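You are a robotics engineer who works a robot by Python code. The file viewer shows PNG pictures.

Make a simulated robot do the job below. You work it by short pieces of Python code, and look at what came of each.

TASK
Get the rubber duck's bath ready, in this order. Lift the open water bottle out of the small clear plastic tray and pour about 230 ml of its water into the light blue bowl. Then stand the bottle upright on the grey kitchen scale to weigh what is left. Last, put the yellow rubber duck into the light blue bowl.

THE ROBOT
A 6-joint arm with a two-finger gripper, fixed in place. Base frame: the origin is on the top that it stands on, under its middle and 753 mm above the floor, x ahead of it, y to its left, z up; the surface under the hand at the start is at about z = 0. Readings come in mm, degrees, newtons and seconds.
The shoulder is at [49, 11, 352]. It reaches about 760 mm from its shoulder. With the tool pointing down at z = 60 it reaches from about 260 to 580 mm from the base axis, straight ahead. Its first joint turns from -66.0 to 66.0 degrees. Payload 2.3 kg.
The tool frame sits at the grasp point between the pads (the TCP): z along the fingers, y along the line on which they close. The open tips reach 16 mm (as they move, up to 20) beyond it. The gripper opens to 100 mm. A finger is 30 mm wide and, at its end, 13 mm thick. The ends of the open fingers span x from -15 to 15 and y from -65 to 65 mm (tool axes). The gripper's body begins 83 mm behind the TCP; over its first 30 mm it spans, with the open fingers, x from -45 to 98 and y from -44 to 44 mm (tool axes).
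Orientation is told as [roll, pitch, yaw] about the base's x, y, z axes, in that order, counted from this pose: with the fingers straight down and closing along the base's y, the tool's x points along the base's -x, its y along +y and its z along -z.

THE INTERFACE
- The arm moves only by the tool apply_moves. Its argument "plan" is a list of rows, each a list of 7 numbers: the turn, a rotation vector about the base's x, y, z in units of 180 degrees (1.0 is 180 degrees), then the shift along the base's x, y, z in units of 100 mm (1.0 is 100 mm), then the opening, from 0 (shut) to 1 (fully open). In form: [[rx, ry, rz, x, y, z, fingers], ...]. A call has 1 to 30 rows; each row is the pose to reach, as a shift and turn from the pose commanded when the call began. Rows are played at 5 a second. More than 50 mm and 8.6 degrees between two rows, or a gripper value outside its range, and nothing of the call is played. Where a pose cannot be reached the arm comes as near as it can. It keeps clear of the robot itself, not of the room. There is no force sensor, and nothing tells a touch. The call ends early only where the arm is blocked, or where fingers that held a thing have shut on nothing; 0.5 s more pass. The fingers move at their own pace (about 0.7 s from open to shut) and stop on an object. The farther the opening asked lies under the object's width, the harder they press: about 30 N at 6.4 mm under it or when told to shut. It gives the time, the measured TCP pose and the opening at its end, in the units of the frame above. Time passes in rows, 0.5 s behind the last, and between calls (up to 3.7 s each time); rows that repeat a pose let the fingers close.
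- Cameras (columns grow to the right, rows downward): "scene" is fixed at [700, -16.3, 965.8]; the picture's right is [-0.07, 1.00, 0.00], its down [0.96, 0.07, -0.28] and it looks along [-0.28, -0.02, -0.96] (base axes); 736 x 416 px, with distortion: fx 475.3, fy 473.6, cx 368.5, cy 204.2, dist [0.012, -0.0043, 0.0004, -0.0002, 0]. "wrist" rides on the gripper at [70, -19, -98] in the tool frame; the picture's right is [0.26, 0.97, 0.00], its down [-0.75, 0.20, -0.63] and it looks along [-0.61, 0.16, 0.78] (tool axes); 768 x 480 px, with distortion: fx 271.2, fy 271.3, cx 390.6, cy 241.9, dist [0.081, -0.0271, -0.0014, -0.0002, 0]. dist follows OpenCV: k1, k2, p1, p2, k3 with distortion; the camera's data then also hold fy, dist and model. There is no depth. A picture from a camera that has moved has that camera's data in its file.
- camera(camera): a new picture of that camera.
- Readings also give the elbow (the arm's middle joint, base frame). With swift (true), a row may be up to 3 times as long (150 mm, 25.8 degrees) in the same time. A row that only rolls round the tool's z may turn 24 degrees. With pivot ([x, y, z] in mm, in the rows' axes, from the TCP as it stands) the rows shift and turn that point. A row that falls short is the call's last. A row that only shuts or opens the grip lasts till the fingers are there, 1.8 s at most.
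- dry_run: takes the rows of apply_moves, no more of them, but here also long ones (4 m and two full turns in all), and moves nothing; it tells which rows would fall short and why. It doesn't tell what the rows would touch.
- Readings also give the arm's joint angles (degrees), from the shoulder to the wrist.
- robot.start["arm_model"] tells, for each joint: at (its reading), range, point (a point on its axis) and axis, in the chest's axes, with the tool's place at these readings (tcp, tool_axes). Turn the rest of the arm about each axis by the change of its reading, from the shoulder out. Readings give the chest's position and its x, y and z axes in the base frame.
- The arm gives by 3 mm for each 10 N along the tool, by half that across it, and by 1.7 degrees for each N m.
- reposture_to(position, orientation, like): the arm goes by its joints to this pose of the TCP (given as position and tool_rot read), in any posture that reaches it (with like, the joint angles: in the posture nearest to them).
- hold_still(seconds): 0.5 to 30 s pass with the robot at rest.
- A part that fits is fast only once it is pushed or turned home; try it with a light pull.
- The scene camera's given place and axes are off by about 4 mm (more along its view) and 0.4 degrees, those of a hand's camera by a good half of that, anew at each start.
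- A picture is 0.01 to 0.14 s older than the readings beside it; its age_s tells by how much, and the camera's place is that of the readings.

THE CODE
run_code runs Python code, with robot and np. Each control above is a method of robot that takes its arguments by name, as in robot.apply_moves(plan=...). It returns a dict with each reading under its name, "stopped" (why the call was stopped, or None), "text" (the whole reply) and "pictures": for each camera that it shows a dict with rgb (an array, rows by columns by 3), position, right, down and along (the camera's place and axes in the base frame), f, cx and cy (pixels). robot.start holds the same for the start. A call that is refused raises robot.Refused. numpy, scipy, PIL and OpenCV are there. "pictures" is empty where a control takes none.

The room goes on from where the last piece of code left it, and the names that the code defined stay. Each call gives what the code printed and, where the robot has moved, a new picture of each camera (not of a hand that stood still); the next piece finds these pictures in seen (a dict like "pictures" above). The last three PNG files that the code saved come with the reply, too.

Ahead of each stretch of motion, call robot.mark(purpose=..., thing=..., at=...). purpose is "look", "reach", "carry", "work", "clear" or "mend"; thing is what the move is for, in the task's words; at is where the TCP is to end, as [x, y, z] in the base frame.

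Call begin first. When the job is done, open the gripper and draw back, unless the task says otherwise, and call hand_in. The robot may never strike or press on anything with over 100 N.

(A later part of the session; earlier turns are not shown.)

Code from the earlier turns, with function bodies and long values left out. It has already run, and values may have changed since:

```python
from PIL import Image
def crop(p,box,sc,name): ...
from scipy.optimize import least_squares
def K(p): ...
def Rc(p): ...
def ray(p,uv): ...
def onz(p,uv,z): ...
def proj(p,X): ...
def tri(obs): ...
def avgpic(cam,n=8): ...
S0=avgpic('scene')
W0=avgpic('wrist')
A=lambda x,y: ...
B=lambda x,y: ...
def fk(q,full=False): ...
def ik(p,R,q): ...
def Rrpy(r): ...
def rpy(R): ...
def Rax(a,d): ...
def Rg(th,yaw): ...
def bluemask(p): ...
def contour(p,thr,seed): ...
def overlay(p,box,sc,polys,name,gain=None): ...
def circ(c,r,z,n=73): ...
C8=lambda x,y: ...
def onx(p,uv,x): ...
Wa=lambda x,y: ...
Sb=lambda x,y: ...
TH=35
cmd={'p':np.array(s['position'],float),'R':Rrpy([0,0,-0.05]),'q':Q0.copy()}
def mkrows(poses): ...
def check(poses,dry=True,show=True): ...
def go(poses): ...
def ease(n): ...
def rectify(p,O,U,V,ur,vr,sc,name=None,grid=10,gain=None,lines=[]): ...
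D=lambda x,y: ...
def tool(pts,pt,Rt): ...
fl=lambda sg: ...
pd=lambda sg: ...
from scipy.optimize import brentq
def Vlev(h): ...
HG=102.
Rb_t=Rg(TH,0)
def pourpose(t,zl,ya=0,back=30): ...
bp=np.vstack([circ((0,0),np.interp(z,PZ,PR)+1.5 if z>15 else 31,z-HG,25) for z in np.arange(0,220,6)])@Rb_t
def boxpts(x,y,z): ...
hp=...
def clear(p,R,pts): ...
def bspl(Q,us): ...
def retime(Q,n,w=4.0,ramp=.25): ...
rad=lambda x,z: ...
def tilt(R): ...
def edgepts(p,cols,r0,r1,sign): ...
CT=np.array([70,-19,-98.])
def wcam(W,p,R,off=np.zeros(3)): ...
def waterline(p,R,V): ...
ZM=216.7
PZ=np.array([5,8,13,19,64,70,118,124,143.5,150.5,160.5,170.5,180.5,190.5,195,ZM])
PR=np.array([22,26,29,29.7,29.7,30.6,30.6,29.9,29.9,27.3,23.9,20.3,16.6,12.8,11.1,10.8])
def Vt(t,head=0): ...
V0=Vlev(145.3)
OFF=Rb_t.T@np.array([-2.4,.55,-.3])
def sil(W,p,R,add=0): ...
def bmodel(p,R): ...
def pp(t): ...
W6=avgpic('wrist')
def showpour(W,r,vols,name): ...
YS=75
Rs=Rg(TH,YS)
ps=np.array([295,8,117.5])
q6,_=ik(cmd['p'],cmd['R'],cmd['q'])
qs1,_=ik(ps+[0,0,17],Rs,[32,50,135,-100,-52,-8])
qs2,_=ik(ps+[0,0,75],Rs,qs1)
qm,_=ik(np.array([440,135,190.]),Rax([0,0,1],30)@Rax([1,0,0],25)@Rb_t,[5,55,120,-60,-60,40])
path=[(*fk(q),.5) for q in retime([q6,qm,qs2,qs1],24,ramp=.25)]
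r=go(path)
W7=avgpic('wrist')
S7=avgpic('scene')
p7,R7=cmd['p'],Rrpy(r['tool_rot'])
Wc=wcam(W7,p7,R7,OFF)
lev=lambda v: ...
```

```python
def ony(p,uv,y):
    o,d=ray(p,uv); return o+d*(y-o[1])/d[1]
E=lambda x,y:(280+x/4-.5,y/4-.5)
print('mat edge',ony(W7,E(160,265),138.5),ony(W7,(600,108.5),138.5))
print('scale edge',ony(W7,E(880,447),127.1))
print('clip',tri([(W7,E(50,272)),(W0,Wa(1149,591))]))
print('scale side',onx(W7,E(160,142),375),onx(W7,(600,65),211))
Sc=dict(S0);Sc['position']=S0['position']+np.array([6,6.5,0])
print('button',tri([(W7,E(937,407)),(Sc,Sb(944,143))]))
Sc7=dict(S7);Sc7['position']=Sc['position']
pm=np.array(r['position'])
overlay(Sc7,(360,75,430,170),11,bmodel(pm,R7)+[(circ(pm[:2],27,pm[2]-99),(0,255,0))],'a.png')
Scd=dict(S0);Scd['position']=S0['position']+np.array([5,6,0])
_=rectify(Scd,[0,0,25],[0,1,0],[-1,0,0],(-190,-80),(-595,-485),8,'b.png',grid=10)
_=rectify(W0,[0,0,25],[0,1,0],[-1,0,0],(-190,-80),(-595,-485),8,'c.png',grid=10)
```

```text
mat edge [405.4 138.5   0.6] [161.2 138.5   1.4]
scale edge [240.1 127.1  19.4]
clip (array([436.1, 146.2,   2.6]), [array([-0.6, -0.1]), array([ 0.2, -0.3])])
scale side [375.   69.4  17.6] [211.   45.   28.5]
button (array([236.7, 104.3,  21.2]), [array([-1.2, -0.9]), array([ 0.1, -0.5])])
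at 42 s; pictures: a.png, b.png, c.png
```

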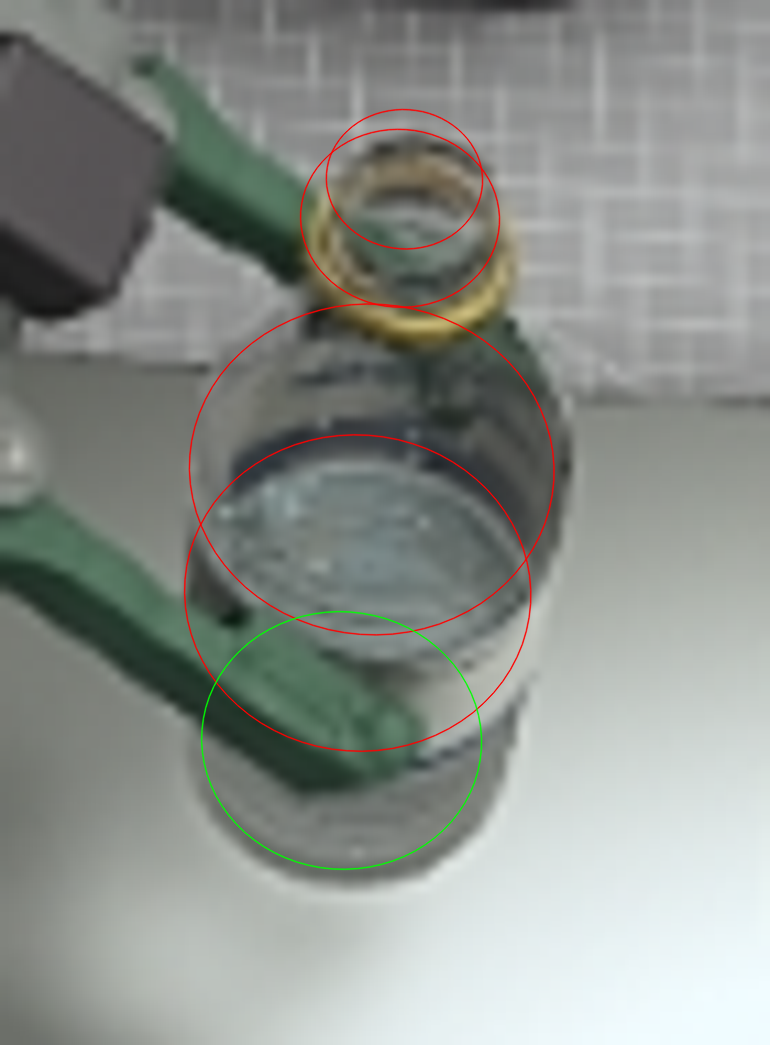

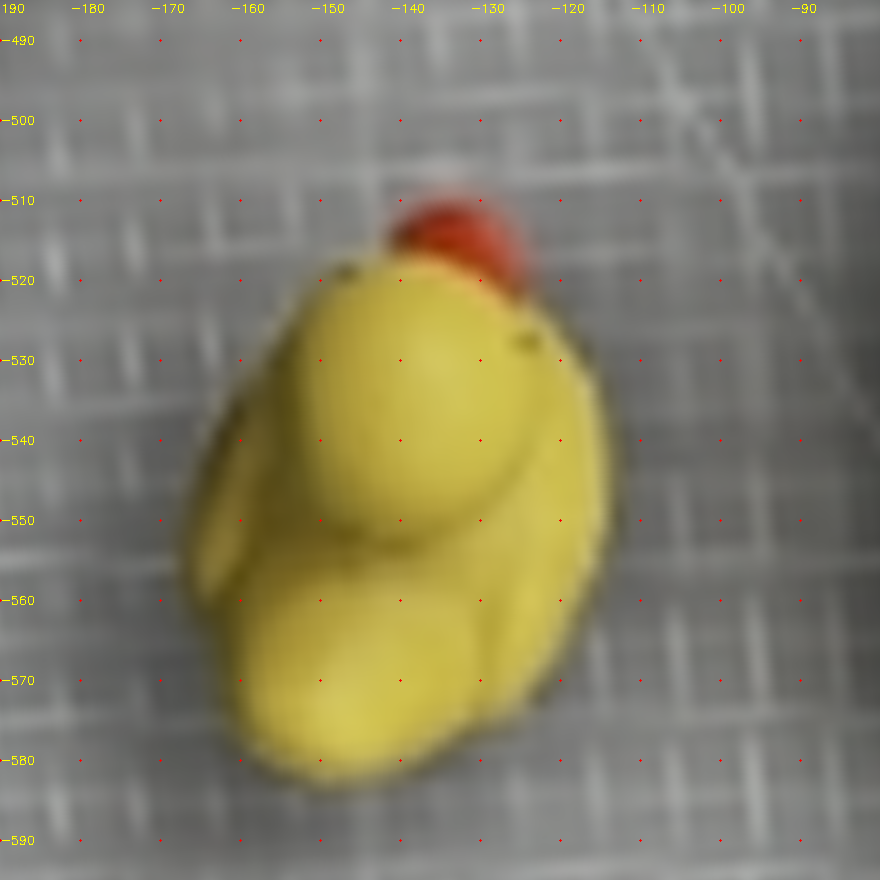

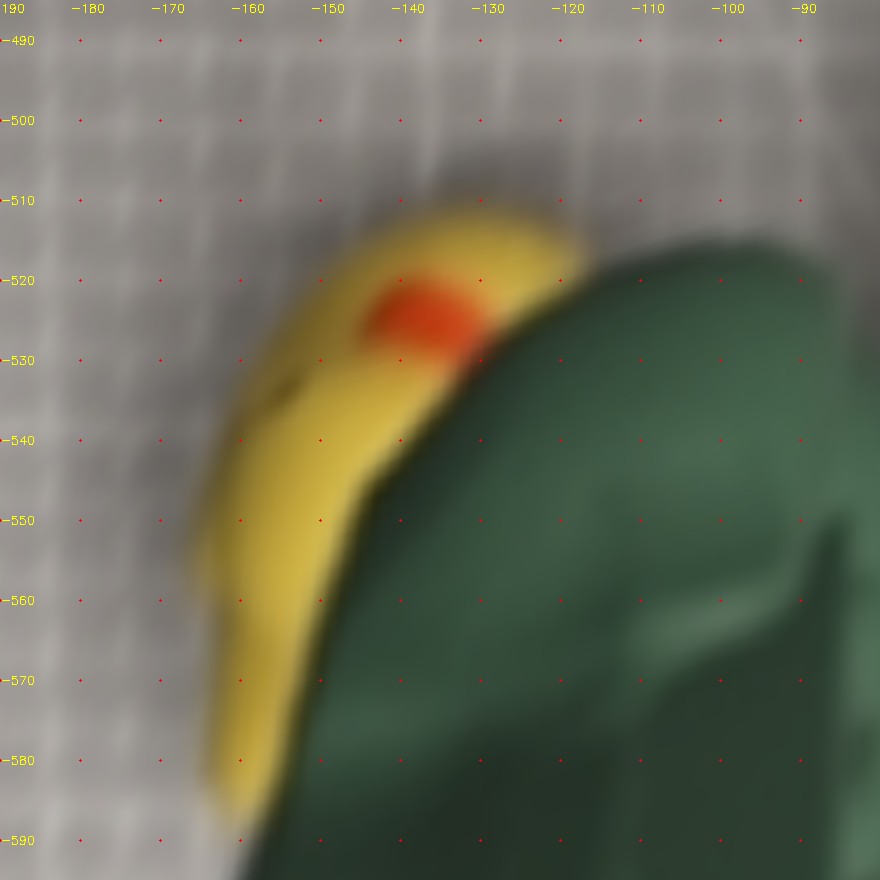

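```python
ps=np.array([295,8,118.0]);p0=cmd['p'].copy()
r=go([(p0+(ps-p0)*u,Rs,.5) for u in ease(5)])
S8=avgpic('scene',3)
Image.fromarray(S8['rgb']).crop((350,80,460,190)).resize((880,880),Image.BICUBIC).rotate(-90).save('a.png')
```

```text
clock: 43.4
position: [294.7, 7.8, 119.3]
tool_rot: [0.2, -54.8, 74.7]
grip_width: 59.6
joint angles: [32.7, 58.5, 0.0, 132.5, -99.7, -52.2, -13.2]
elbow: [266.2, -170.0, 484.5]
joints allow a turn about the tool's z of: [180.0, -160.0]
chest position: [0.3, -0.1, 352.4]
chest axes: [[1.0, 0.0, 0.0], [0.0, 1.0, 0.0], [0.0, 0.0, 1.0]]
cmd [295.   8. 118.] [ -0. -55.  75.] stopped None
at 43 s; pictures: scene, wrist, a.png
```

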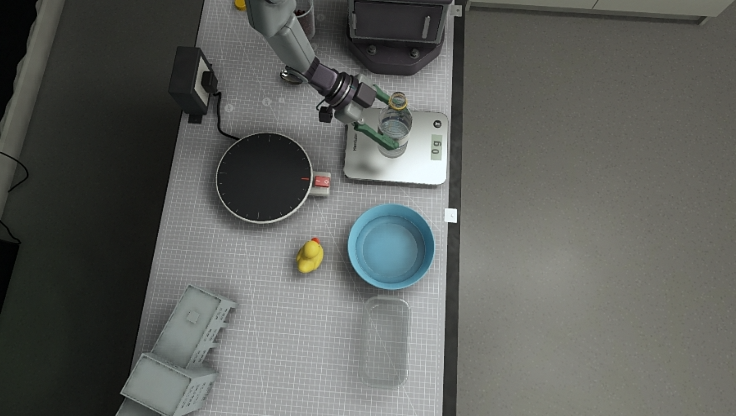

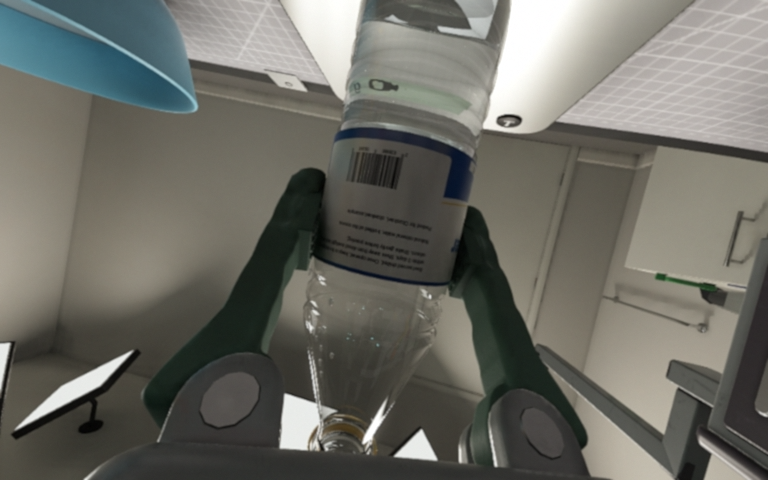

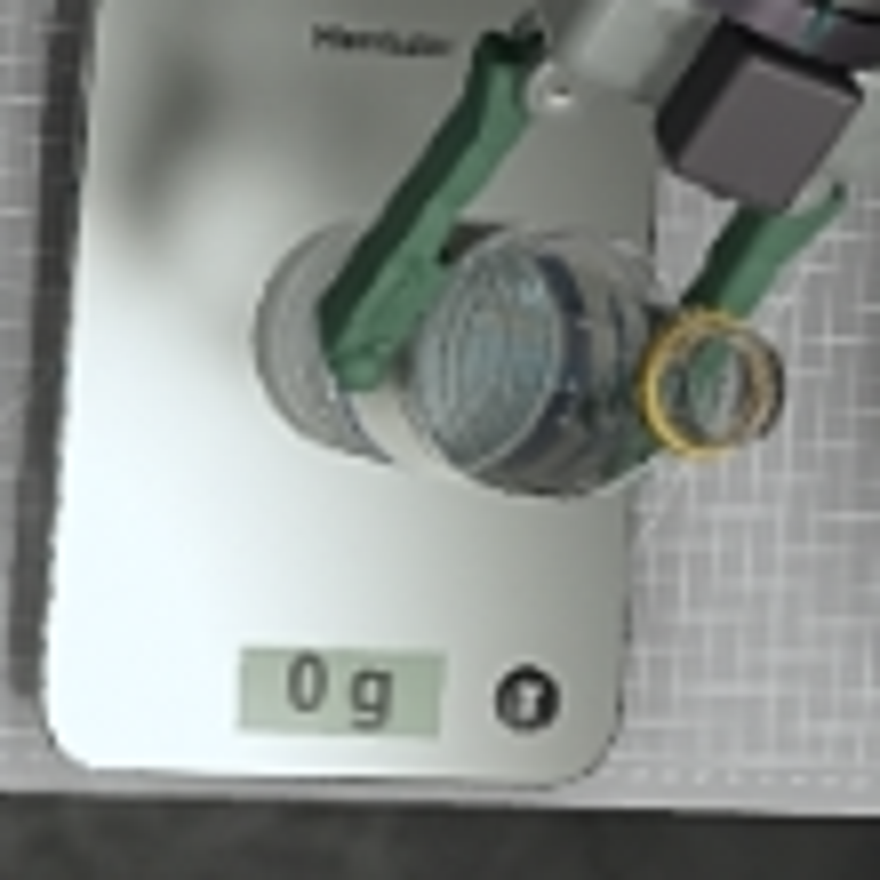

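```python
ps=np.array([295,8,116.0]);p0=cmd['p'].copy()
r=go([(p0+(ps-p0)*u,Rs,.5) for u in ease(2)])
S8=avgpic('scene',3)
Image.fromarray(S8['rgb']).crop((350,80,460,190)).resize((880,880),Image.BICUBIC).rotate(-90).save('a.png')
```

```text
clock: 44.0
position: [295.3, 6.9, 115.9]
tool_rot: [0.2, -54.8, 74.7]
grip_width: 59.6
joint angles: [32.8, 58.9, 0.0, 132.2, -99.7, -52.2, -13.3]
elbow: [268.2, -172.1, 484.6]
joints allow a turn about the tool's z of: [180.0, -160.0]
chest position: [0.3, -0.1, 352.4]
chest axes: [[1.0, 0.0, 0.0], [0.0, 1.0, 0.0], [0.0, 0.0, 1.0]]
cmd [295.   8. 116.] [ -0. -55.  75.] stopped None
at 44 s; pictures: scene, wrist, a.png
```

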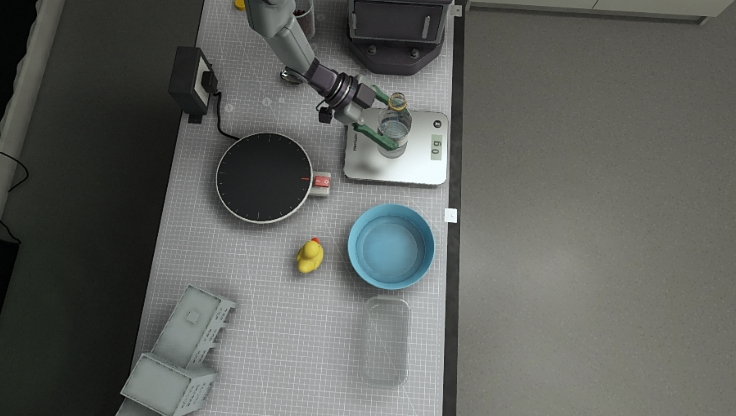

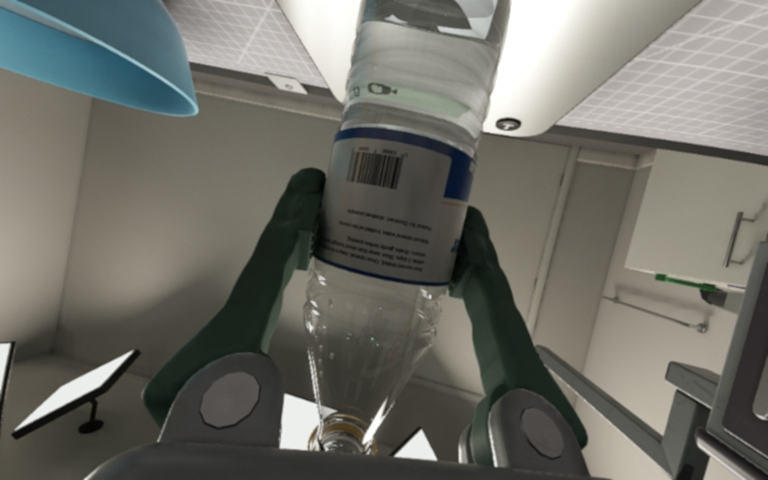

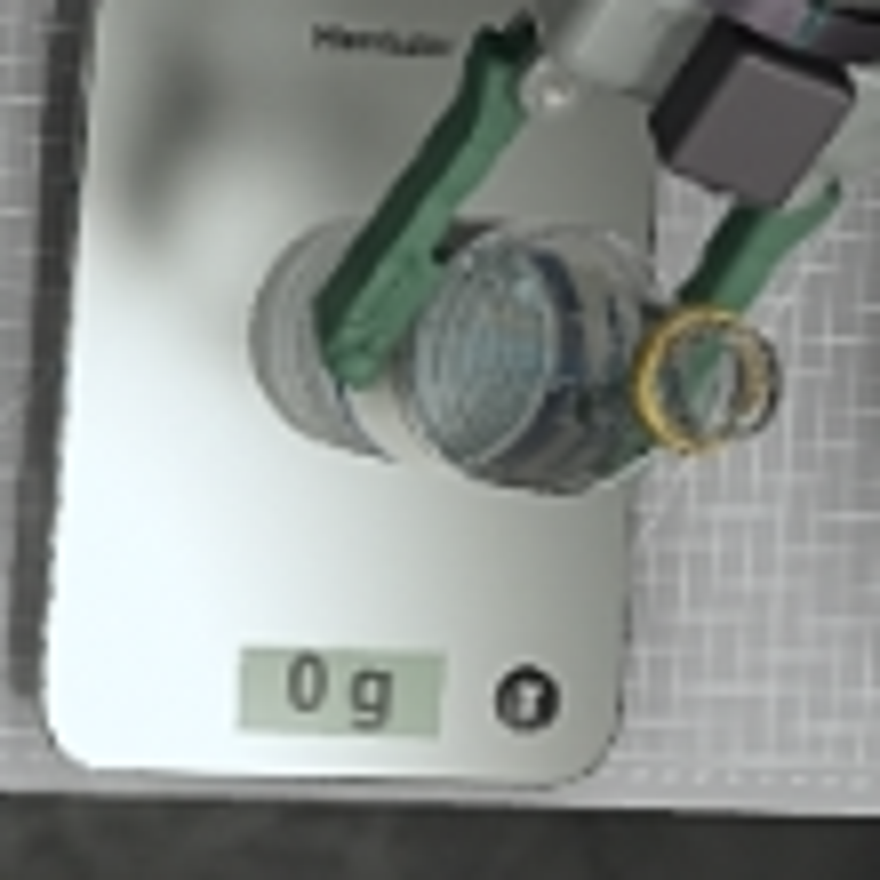

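```python
def disp(S):
    a=S['rgb'][136:159,432:441].astype(float).mean(2);return (a-a.mean())/a.std()
cc=(disp(avgpic('scene',3))*disp(S8)).mean();print(cc)
if cc>.9:
    ps=np.array([295,8,113.5]);p0=cmd['p'].copy()
    r=go([(p0+(ps-p0)*u,Rs,.5) for u in ease(3)])
S9=avgpic('scene',3)
Image.fromarray(S9['rgb']).crop((350,80,460,190)).resize((880,880),Image.BICUBIC).rotate(-90).save('a.png')
```

```text
0.9998391400348621
clock: 44.7
position: [295.0, 8.5, 116.1]
tool_rot: [0.0, -55.0, 74.8]
grip_width: 59.6
joint angles: [32.9, 59.2, 0.0, 132.1, -99.6, -52.3, -13.6]
elbow: [267.2, -175.1, 481.2]
joints allow a turn about the tool's z of: [180.0, -150.0]
chest position: [0.3, -0.1, 352.4]
chest axes: [[1.0, 0.0, 0.0], [0.0, 1.0, 0.0], [0.0, 0.0, 1.0]]
cmd [295.    8.  113.5] [ -0. -55.  75.] stopped None
at 45 s; pictures: scene, wrist, a.png
```

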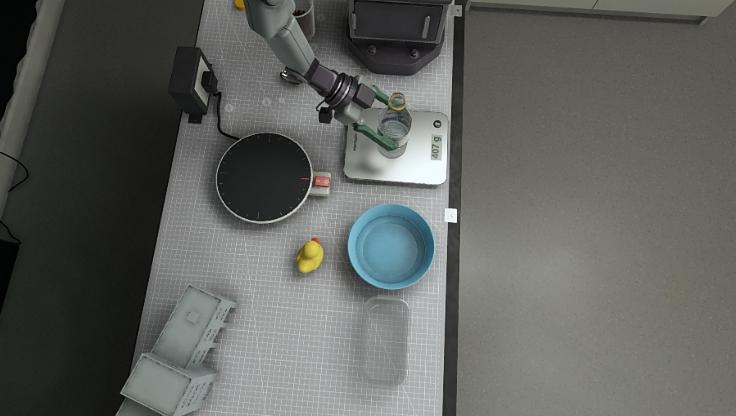

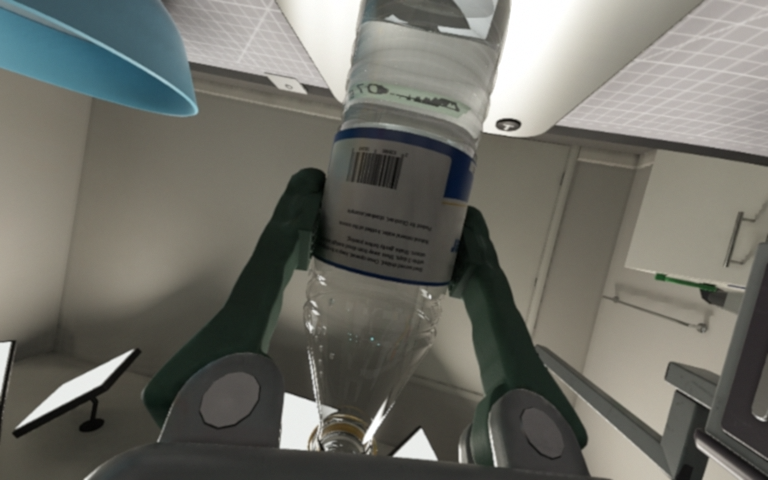

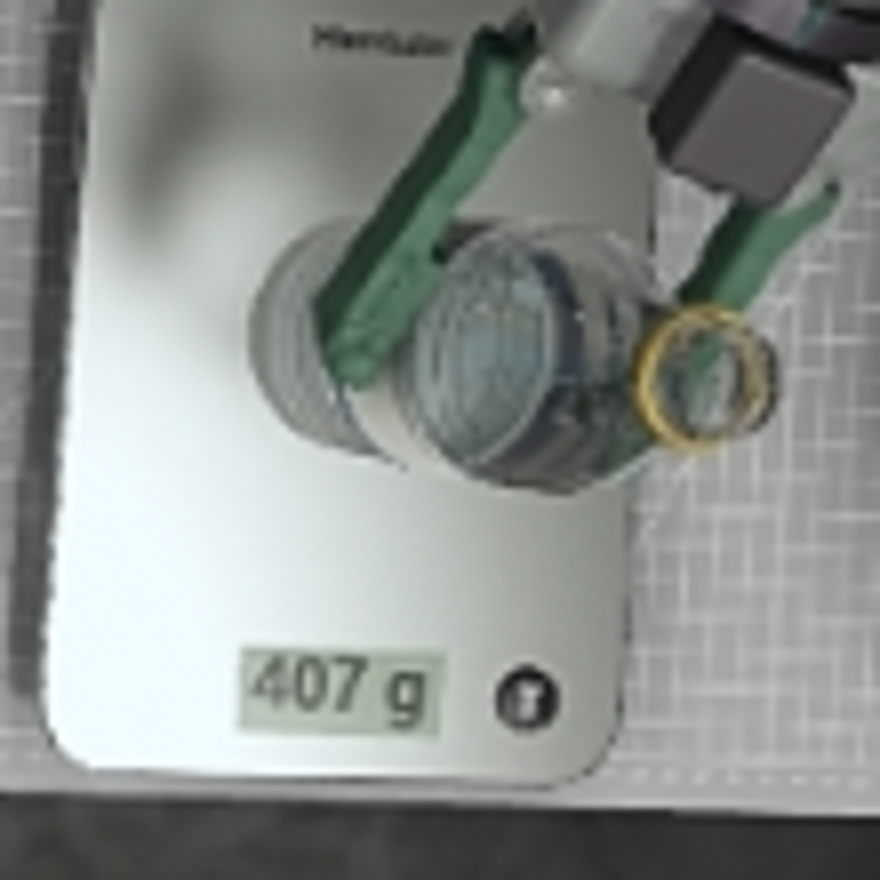

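```python
DUCK=np.array([546,-140,24.]);Rd=Rg(85,-19)
qs,_=ik(cmd['p'],cmd['R'],cmd['q'])
qr1,_=ik(ps-70*Rs[:,2],Rs,qs);qr2,_=ik(ps-150*Rs[:,2],Rs,qr1)
qd,e=ik(DUCK,Rd,[14,75,40,0,60,0]);qd1,_=ik(DUCK-75*Rd[:,2],Rd,qd);qd2,_=ik(DUCK-150*Rd[:,2],Rd,qd1)
print(qd,e,qd1,qd2)
Q=retime([qs,qr1,qr2,qd2,qd1],27,w=3.5,ramp=.22)
path=[(ps,Rs,.7),(ps,Rs,1.)]+[(*fk(q),1.) for q in Q]
fp=np.array([[x,sg*(np.interp(z,[-95,-22,16],[28,42,50])+d),z] for sg in (-1,1) for x in (-15,0,15) for z in np.linspace(-95,16,12) for d in (0,15)])
hp2=np.vstack([fp,boxpts((-45,45),(-46,46),(-250,-83)),boxpts((45,100),(-44,30),(-130,-83))])
def clb(p,R):
    X=p+hp2@R.T;z=X[:,2]-14;return round(np.hypot(np.maximum(np.hypot(X[:,0]-296,X[:,1]-10)-np.interp(z,PZ,PR)-1,0),np.maximum(z-ZM,0)).min()),round(X[:,2].min())
check(path)
print([(clb(p,R),clear(p,R,hp2)[0]) for p,R,g in path])
```

```text
[14.2 79.8 52.2 -0.6 43.   5.2] 1.7110968675406696e-05 [14.1 67.  62.2 -0.6 45.8  5.2] [14.1 56.7 65.6 -0.5 52.7  5.2]
[295.    8.  113.5] [ -0. -55.  75.] q [ 32.7  59.9 131.7 -99.4 -52.3 -14. ] step 0.0 0.0 g 0.7 
[295.    8.  113.5] [ -0. -55.  75.] q [ 32.7  59.9 131.7 -99.4 -52.3 -14. ] step 0.0 0.0 g 1.0 
[294.8   4.4 116.5] [ -0.1 -55.2  75.1] q [  33.4   59.3  131.6 -100.6  -52.4  -13.2] step 4.7 0.2 g 1.0 
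[294.1  -6.1 125. ] [ -0.4 -55.5  75.2] q [  35.3   57.5  131.2 -103.9  -52.9  -10.6] step 13.5 0.4 g 1.0 
[292.9 -23.9 137. ] [ -1.  -55.5  75.4] q [  38.2   54.9  130.4 -109.   -53.7   -6.7] step 21.5 0.4 g 1.0 
[294.8 -48.8 147.2] [ -2.1 -54.2  75.3] q [  41.3   51.9  128.6 -113.7  -54.    -2.1] step 27.0 1.8 g 1.0 
[305.5 -75.5 149.6] [ -4.1 -51.   74.5] q [  43.1   49.9  126.  -115.2  -52.8    1.4] step 28.8 4.2 g 1.0 
[322.1 -99.7 147.3] [ -6.7 -47.3  73.2] q [  43.6   48.9  123.4 -114.   -50.4    3.5] step 29.4 5.3 g 1.0 
[ 340.9 -121.9  144.1] [ -9.3 -43.6  71.5] q [  43.4   48.4  120.8 -111.6  -47.5    4.8] step 29.3 5.5 g 1.0 
[ 360.4 -143.2  141.3] [-12.  -40.   69.3] q [  42.9   48.2  118.3 -108.4  -44.2    5.6] step 29.0 5.6 g 1.0 
[ 380.2 -164.   139.6] [-14.7 -36.7  66.8] q [  42.2   48.1  115.8 -104.8  -40.6    6.3] step 28.8 5.7 g 1.0 
[ 399.8 -184.7  139.1] [-17.3 -33.6  63.9] q [  41.3   48.2  113.3 -100.7  -36.7    6.7] step 28.5 5.8 g 1.0 
[ 419.  -205.3  140. ] [-19.9 -30.7  60.6] q [ 40.2  48.4 110.8 -96.3 -32.6   7. ] step 28.1 6.0 g 1.0 
[ 437.5 -225.6  142.2] [-22.4 -28.1  56.6] q [ 39.   48.7 108.1 -91.4 -28.1   7.2] step 27.6 6.2 g 1.0 
[ 455.1 -245.4  145.7] [-24.9 -25.8  52.1] q [ 37.7  49.  105.3 -86.  -23.3   7.4] step 26.8 6.5 g 1.0 
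[ 471.6 -264.3  150.4] [-27.1 -23.9  46.8] q [ 36.1  49.5 102.3 -80.  -17.9   7.4] step 25.5 6.9 g 1.0 
[ 486.6 -281.6  156. ] [-29.  -22.4  40.4] q [ 34.3  50.1  98.9 -73.2 -11.7   7.5] step 23.5 7.4 g 1.0 
[ 499.8 -295.4  161.7] [-30.1 -21.4  32.8] q [ 32.1  50.9  95.  -65.2  -4.7   7.4] step 19.9 8.2 g 1.0 
[ 510.5 -302.3  165.9] [-29.8 -20.8  23.5] q [ 29.5  51.9  90.4 -55.7   3.6   7.2] step 13.4 9.2 g 1.0 
[ 518.1 -297.5  166.3] [-27.3 -20.1  13.3] q [ 26.7  53.2  85.5 -45.3  12.6   7. ] step 8.9 9.6 g 1.0 
[ 523.  -281.5  162.7] [-23.3 -19.    4.3] q [ 24.   54.7  80.9 -35.7  20.7   6.7] step 17.1 8.7 g 1.0 
[ 526.7 -259.1  156.9] [-18.7 -17.2  -2.9] q [ 21.7  56.1  76.9 -27.5  27.5   6.4] step 23.4 7.4 g 1.0 
[ 529.9 -233.6  150.2] [-14.2 -14.9  -8.4] q [ 19.7  57.6  73.5 -20.4  33.3   6.1] step 26.6 6.5 g 1.0 
[ 532.8 -206.7  142.8] [ -9.9 -12.3 -12.6] q [ 17.9  59.2  70.3 -14.1  38.2   5.8] step 28.0 5.9 g 1.0 
[ 535.5 -181.1  134.8] [ -6.   -9.7 -15.5] q [16.4 60.9 67.6 -8.8 42.1  5.6] step 27.0 5.1 g 1.0 
[ 537.6 -159.2  125.6] [ -2.9  -7.3 -17.5] q [15.2 62.7 65.2 -4.5 44.9  5.4] step 23.8 4.1 g 1.0 
[ 539.1 -144.1  114.4] [ -0.8  -5.7 -18.6] q [14.5 64.7 63.4 -1.7 46.3  5.3] step 18.9 2.8 g 1.0 
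[ 539.8 -138.3  103.2] [ -0.1  -5.  -19. ] q [14.2 66.4 62.4 -0.7 46.2  5.2] step 12.7 1.1 g 1.0 
[ 539.8 -137.9   98.7] [ -0.  -5. -19.] q [14.1 67.  62.2 -0.6 45.8  5.2] step 4.5 0.1 g 1.0 
every row is in reach
[((12, 79), 81), ((12, 79), 81), ((13, 82), 83), ((14, 89), 89), ((15, 101), 100), ((18, 114), 113), ((27, 123), 121), ((39, 120), 126), ((54, 115), 131), ((74, 109), 138), ((98, 105), 146), ((124, 102), 142), ((152, 100), 139), ((181, 100), 141), ((203, 102), 147), ((213, 104), 158), ((222, 108), 170), ((228, 113), 182), ((224, 117), 190), ((215, 120), 188), ((214, 120), 171), ((208, 118), 146), ((190, 116), 120), ((177, 113), 93), ((168, 110), 69), ((162, 105), 50), ((155, 96), 34), ((151, 86), 23), ((149, 81), 19)]
at 45 s; pictures: scene, wrist
```

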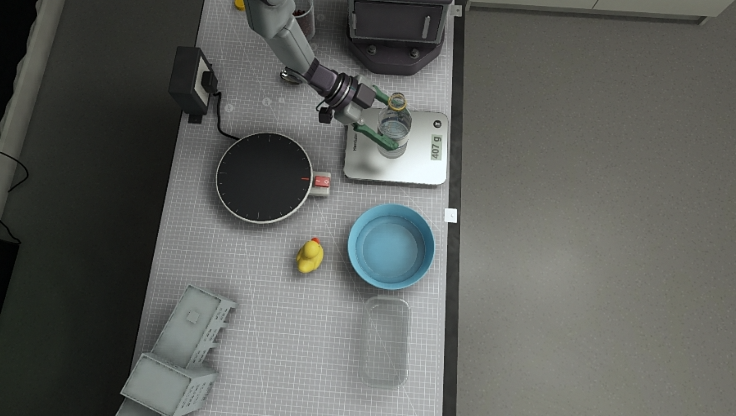

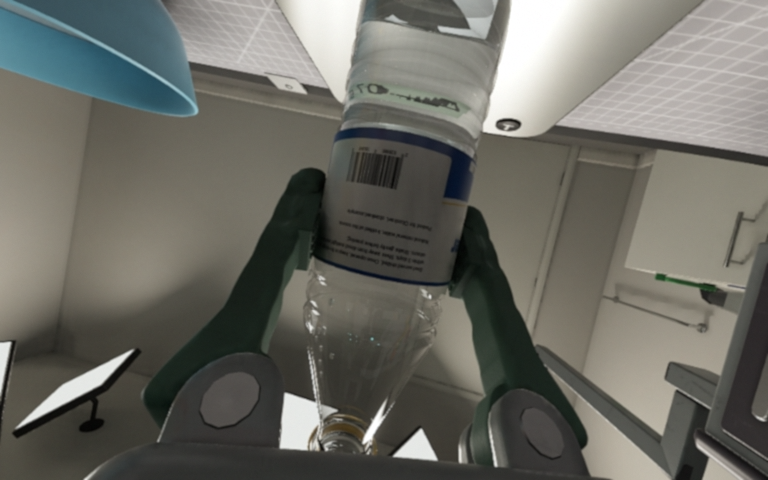

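```python
pr=ps-95*Rs[:,2]
path=[(ps+[0,0,1.],Rs,.66),(ps+[0,0,1.],Rs,1.)]+[(ps+[0,0,1.]+(pr-ps)*u,Rs,1.) for u in ease(6)]
check(path,show=False)
robot.mark(purpose='clear',thing='water bottle',at=[float(x) for x in path[-1][0]])
r=go(path)
S10=avgpic('scene',4)
Image.fromarray(S10['rgb']).crop((350,80,460,190)).resize((880,880),Image.BICUBIC).rotate(-90).save('a.png')
def ikpos(p,w,q):
    x=least_squares(lambda x:fk(np.r_[x,w])[0]-p,q[:3]).x;return np.r_[x,w]
qr,_=ik(cmd['p'],cmd['R'],cmd['q']);pr=cmd['p'].copy();pd1=DUCK-75*Rd[:,2]
def trap(n,ramp=.25):
    t=np.linspace(0,1,1001);v=np.sin(np.pi/2*np.clip(np.minimum(t,1-t)/ramp,0,1));c=np.cumsum(v);c/=c[-1];return np.interp(np.arange(1,n+1)/n,t,c)
path=[];q=qr.copy()
for u in trap(24):
    p=bspl([pr,pr+[70,-60,5],pd1+[-40,0,60],pd1],u);q=ikpos(p,qr[3:]+(qd1[3:]-qr[3:])*u,q)
    path.append((*fk(q),float(np.interp(u,[0,.45,.7,1],[1,1,.8,.8]))))
check(path);print([(clb(p,R),clear(p,R,hp2)[0]) for p,R,g in path])
```

```text
every row is in reach
clock: 47.0
position: [274.9, -65.6, 167.6]
tool_rot: [0.0, -55.0, 74.8]
grip_width: 99.7
joint angles: [45.6, 47.9, 0.0, 128.9, -122.3, -56.6, 3.4]
elbow: [197.5, -208.1, 535.4]
joints allow a turn about the tool's z of: [170.0, -170.0]
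chest position: [0.3, -0.1, 352.4]
chest axes: [[1.0, 0.0, 0.0], [0.0, 1.0, 0.0], [0.0, 0.0, 1.0]]
cmd [274.9 -67.2 169. ] [ -0. -55.  75.] stopped None
[276.3 -68.4 169.1] [ -0.2 -54.3  74.3] q [  45.7   47.4  129.  -121.9  -56.2    3.6] step 1.9 1.1 g 1.0 
[280.6 -71.8 169.3] [ -0.8 -52.3  72.4] q [  45.6   45.9  130.2 -119.5  -54.1    3.6] step 5.5 3.1 g 1.0 
[287.7 -77.  169.6] [ -1.9 -49.1  69.8] q [  45.    43.7  131.9 -115.8  -51.     3.7] step 8.8 4.7 g 1.0 
[297.6 -83.4 169.9] [ -3.5 -45.   67. ] q [  43.7   41.   133.6 -110.8  -46.8    3.8] step 11.8 5.8 g 1.0 
[310.  -90.2 169.8] [ -5.5 -40.3  64.4] q [  41.4   38.2  134.8 -105.1  -42.     3.8] step 14.1 6.3 g 1.0 
[324.  -96.9 169.4] [ -7.6 -35.6  61.7] q [ 38.5  36.  135.4 -98.9 -36.8   3.9] step 15.6 6.3 g 1.0 
[ 339.  -103.1  168.6] [ -9.6 -31.3  59.1] q [ 35.2  34.5 135.2 -92.7 -31.6   4. ] step 16.2 6.0 g 1.0 
[ 354.5 -108.6  167.4] [-11.4 -27.3  56.2] q [ 31.8  33.7 134.3 -86.5 -26.4   4.1] step 16.5 5.6 g 1.0 
[ 370.3 -113.5  165.8] [-13.1 -23.8  53.1] q [ 28.3  33.6 132.6 -80.3 -21.1   4.2] step 16.7 5.4 g 1.0 
[ 386.5 -117.9  163.7] [-14.5 -20.7  49.6] q [ 24.9  34.2 130.2 -74.  -15.9   4.2] step 16.8 5.3 g 1.0 
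[ 402.7 -121.7  161.2] [-15.7 -18.   45.8] q [ 21.8  35.3 127.1 -67.8 -10.7   4.3] step 16.8 5.2 g 1.0 
[ 418.8 -125.1  158.2] [-16.7 -15.7  41.4] q [ 18.9  36.9 123.4 -61.6  -5.5   4.4] step 16.7 5.2 g 0.96 
[ 434.7 -127.9  154.7] [-17.5 -13.9  36.6] q [ 16.5  38.9 119.  -55.4  -0.2   4.6] step 16.5 5.4 g 0.92 
[ 450.2 -130.4  150.6] [-17.9 -12.5  31.3] q [ 14.4  41.3 114.1 -49.2   5.    4.6] step 16.2 5.6 g 0.88 
[ 465.1 -132.4  146. ] [-17.8 -11.6  25.6] q [ 12.8  44.  108.5 -42.9  10.2   4.7] step 15.8 5.8 g 0.84 
[ 479.3 -134.1  140.8] [-17.2 -10.9  19.4] q [ 11.7  46.9 102.5 -36.7  15.5   4.7] step 15.2 6.1 g 0.8 
[ 492.7 -135.4  135.1] [-15.9 -10.4  13. ] q [ 11.   50.   96.  -30.5  20.7   4.8] step 14.6 6.4 g 0.8 
[ 505.  -136.4  128.7] [-13.9 -10.    6.2] q [ 10.9  53.2  89.3 -24.3  25.9   4.9] step 13.9 6.7 g 0.8 
[ 516.1 -137.1  121.9] [-11.2  -9.4  -0.5] q [ 11.2  56.6  82.3 -18.1  31.1   5. ] step 13.0 6.9 g 0.8 
[ 525.2 -137.5  114.9] [-8.  -8.4 -6.8] q [ 11.8  59.9  75.8 -12.4  35.9   5.1] step 11.5 6.6 g 0.8 
[ 532.  -137.8  108.5] [ -4.9  -7.3 -12. ] q [12.6 62.8 70.1 -7.5 40.   5.1] step 9.4 5.8 g 0.8 
[ 536.5 -137.8  103.3] [ -2.3  -6.2 -15.9] q [13.4 65.  65.8 -3.7 43.2  5.2] step 6.9 4.5 g 0.8 
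[ 539.  -137.9   99.9] [ -0.6  -5.3 -18.2] q [13.9 66.5 63.1 -1.4 45.2  5.2] step 4.2 2.9 g 0.8 
[ 539.8 -137.9   98.7] [ -0.  -5. -19.] q [14.1 67.  62.2 -0.6 45.8  5.2] step 1.4 1.0 g 0.8 
every row is in reach
[((50, 136), 146), ((46, 141), 146), ((41, 146), 147), ((35, 145), 148), ((30, 143), 147), ((25, 141), 146), ((28, 138), 144), ((36, 135), 142), ((48, 132), 133), ((63, 129), 119), ((78, 125), 104), ((91, 121), 89), ((102, 117), 76), ((106, 113), 64), ((107, 109), 54), ((114, 104), 46), ((116, 100), 40), ((118, 95), 34), ((125, 92), 28), ((132, 88), 24), ((138, 85), 21), ((144, 83), 20), ((148, 82), 19), ((149, 81), 19)]
at 47 s; pictures: scene, wrist, a.png
```

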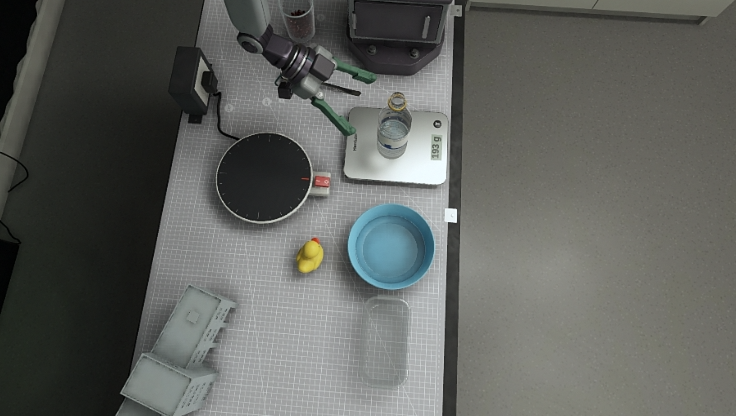

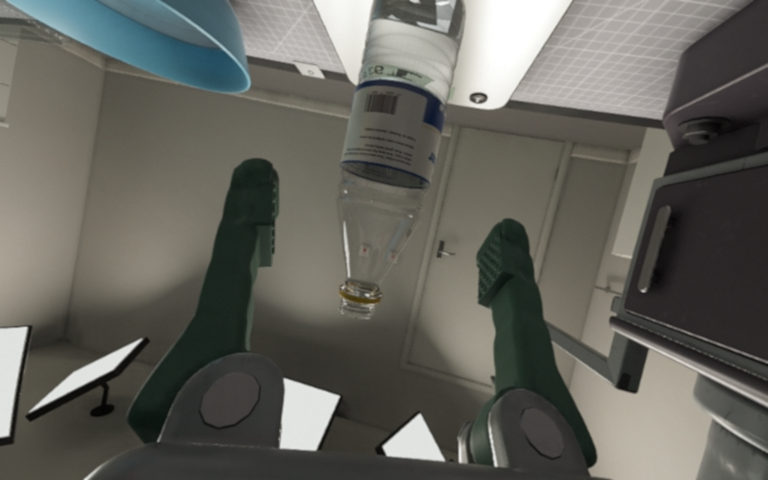

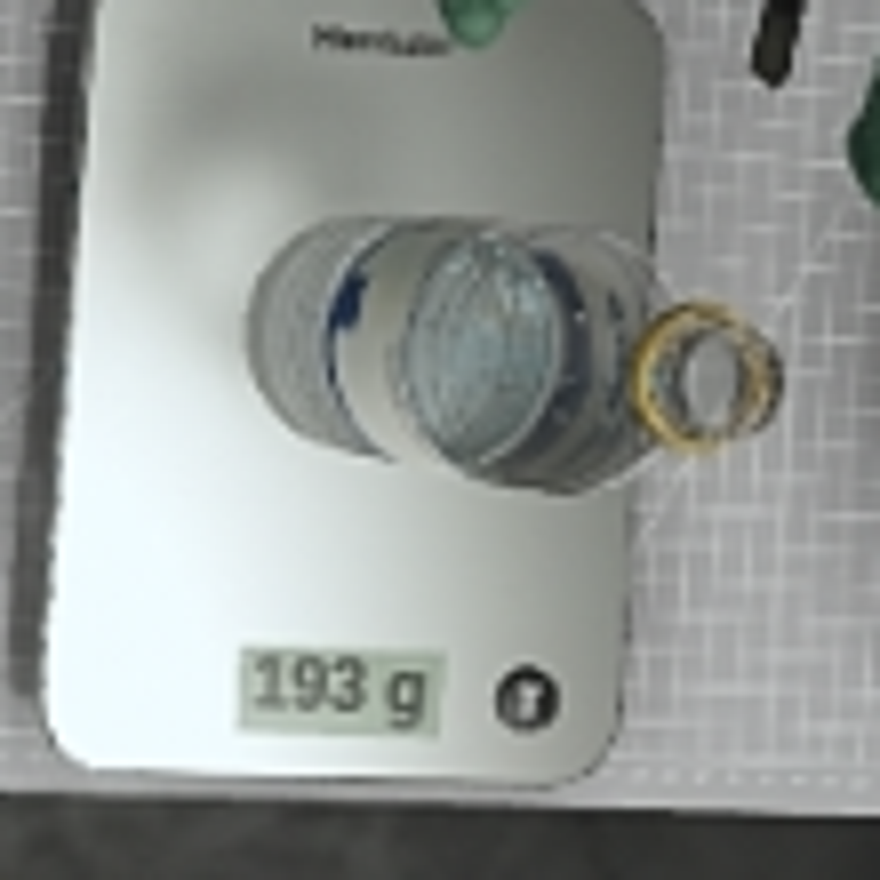

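```python
path=[];q=qr.copy();j5=[]
for u in trap(23):
    p=bspl([pr,pr+[65,-85,5],pd1+[-40,-10,60],pd1],u);q=ikpos(p,qr[3:]+(qd1[3:]-qr[3:])*u,q);j5.append(round(q[4]))
    path.append((*fk(q),float(np.interp(u,[0,.45,.7,1],[1,1,.85,.85]))))
check(path,show=False);print(j5,[clb(p,R)[0] for p,R,g in path])
assert min(clb(p,R)[0] for p,R,g in path)>25
robot.mark(purpose='reach',thing='yellow rubber duck',at=[float(x) for x in DUCK])
r=go(path);r11=r
W11=avgpic('wrist');S11=avgpic('scene')
_=rectify(W11,[0,0,18],[0,1,0],[-1,0,0],(-200,-70),(-615,-485),7,'a.png',grid=10)
crop(W11,(240,30,560,300),3,'b.png')
```

```text
every row is in reach
[-56, -54, -50, -46, -41, -35, -30, -25, -19, -14, -8, -3, 3, 8, 14, 19, 25, 30, 35, 40, 43, 45, 46] [50, 47, 43, 39, 36, 35, 41, 51, 64, 79, 94, 106, 113, 112, 116, 121, 121, 126, 132, 138, 144, 148, 149]
clock: 52.1
position: [539.7, -139.3, 99.2]
tool_rot: [-0.1, -5.1, -18.9]
grip_width: 85.7
joint angles: [14.2, 67.0, 0.0, 62.2, -0.7, 45.8, 5.0]
elbow: [323.7, -81.9, 443.7]
joints allow a turn about the tool's z of: [160.0, -170.0]
chest position: [0.3, -0.1, 352.4]
chest axes: [[1.0, 0.0, 0.0], [0.0, 1.0, 0.0], [0.0, 0.0, 1.0]]
cmd [ 539.8 -137.9   98.7] [ -0.  -5. -19.] stopped None
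at 52 s; pictures: scene, wrist, a.png, b.png
```

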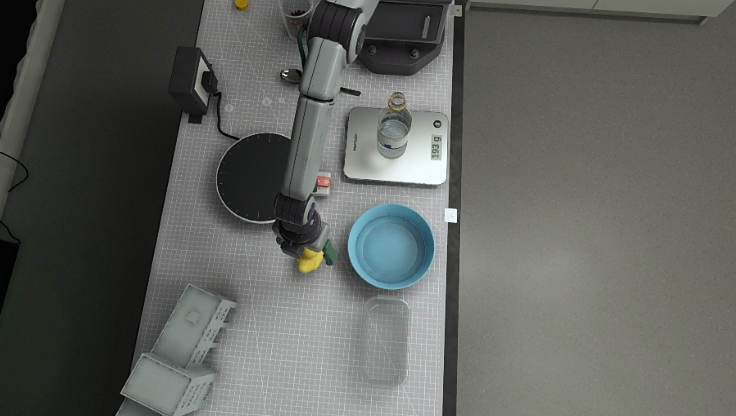

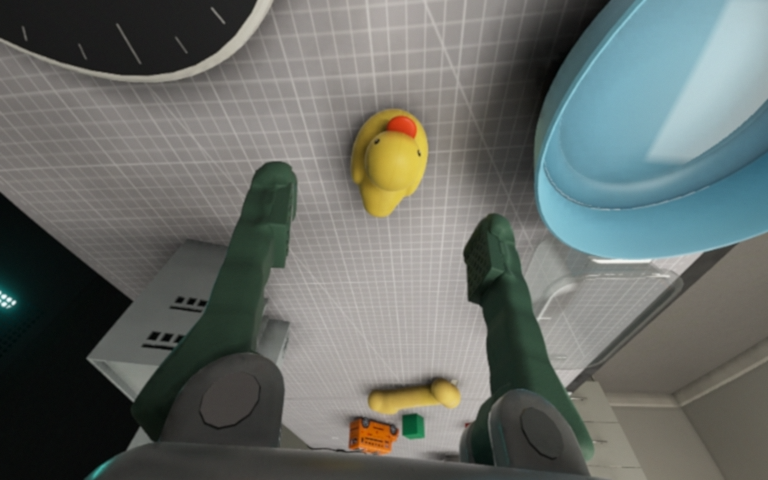

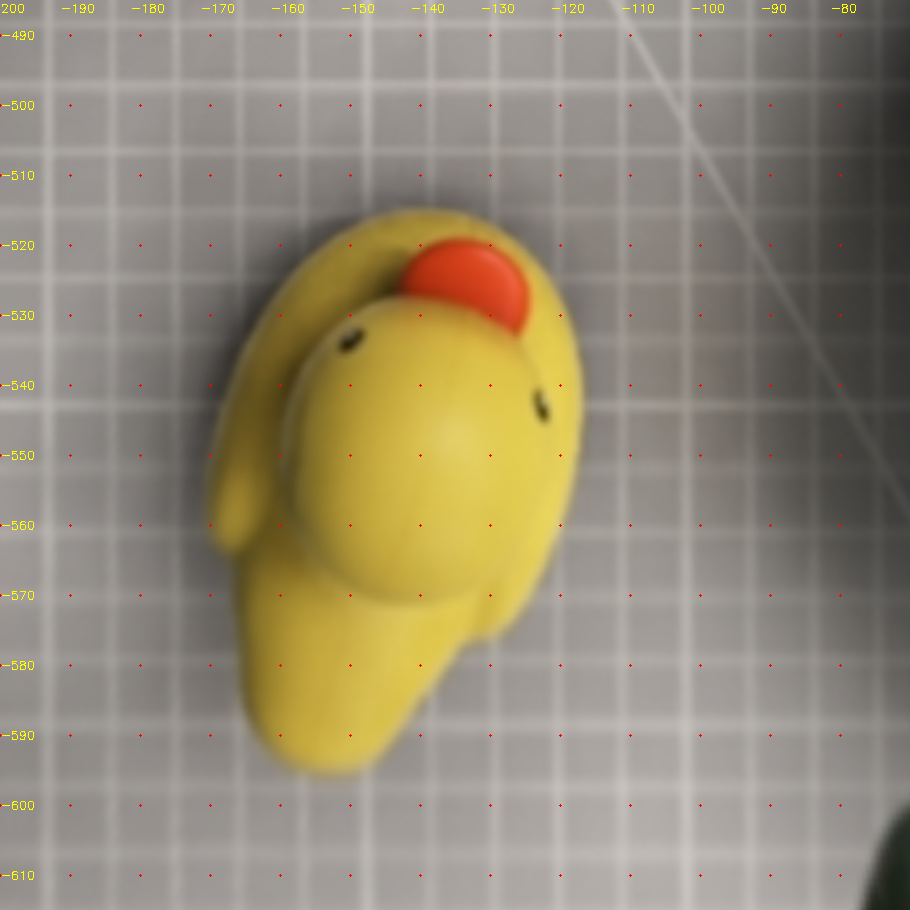

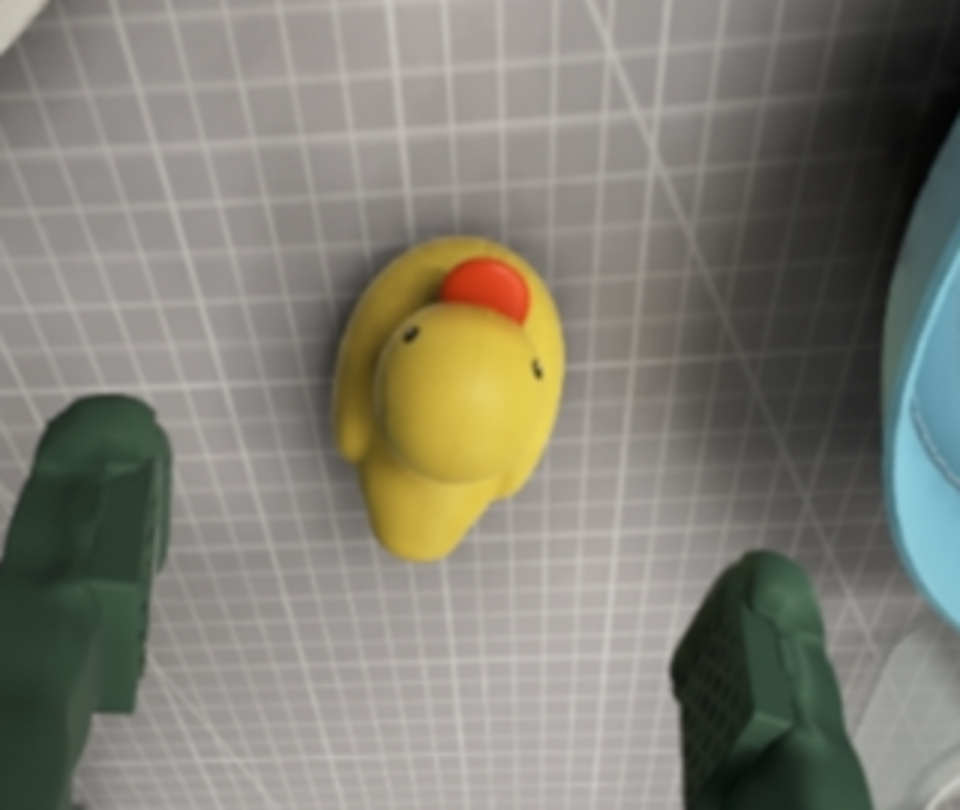

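```python
DUCK=np.array([546.5,-141,24.5]);p0=cmd['p'].copy()
path=[(p0+(DUCK-p0)*u,Rd,.85) for u in ease(6)]+[(DUCK,Rd,.41)]
r=go(path);r12=r
W12=avgpic('wrist',4);crop(W12,(240,100,560,370),3,'a.png')
cw=contour(W0,30,(330,180))[::12];X=np.array([onz(W0,u,58) for u in cw])[:,:2]
print(least_squares(lambda x:np.linalg.norm(X-x[:2],axis=1)-x[2],[517,14,80],loss='soft_l1').x)
overlay(W11,(500,0,768,280),4,[(circ((523,18),85,58),(255,0,0)),(circ((523,18),69,27),(0,255,0))],'b.png')
Sx=dict(S10);Sx['position']=S10['position']+np.array([6.5,5,0])
overlay(Sx,(335,190,445,300),8,[(circ((523,18),85,58),(255,0,0)),(circ((523,18),69,27),(0,255,0))],'c.png')
```

```text
clock: 54.4
position: [546.8, -142.7, 23.2]
tool_rot: [-0.1, -5.1, -18.9]
grip_width: 41.3
joint angles: [14.5, 79.9, 0.0, 51.8, -0.7, 43.2, 4.8]
elbow: [336.2, -85.6, 377.1]
joints allow a turn about the tool's z of: [160.0, -170.0]
chest position: [0.3, -0.1, 352.4]
chest axes: [[1.0, 0.0, 0.0], [0.0, 1.0, 0.0], [0.0, 0.0, 1.0]]
cmd [ 546.5 -141.    24.5] [ -0.  -5. -19.] stopped None
[523.5  19.   85.4]
at 54 s; pictures: scene, wrist, a.png, b.png, c.png
```

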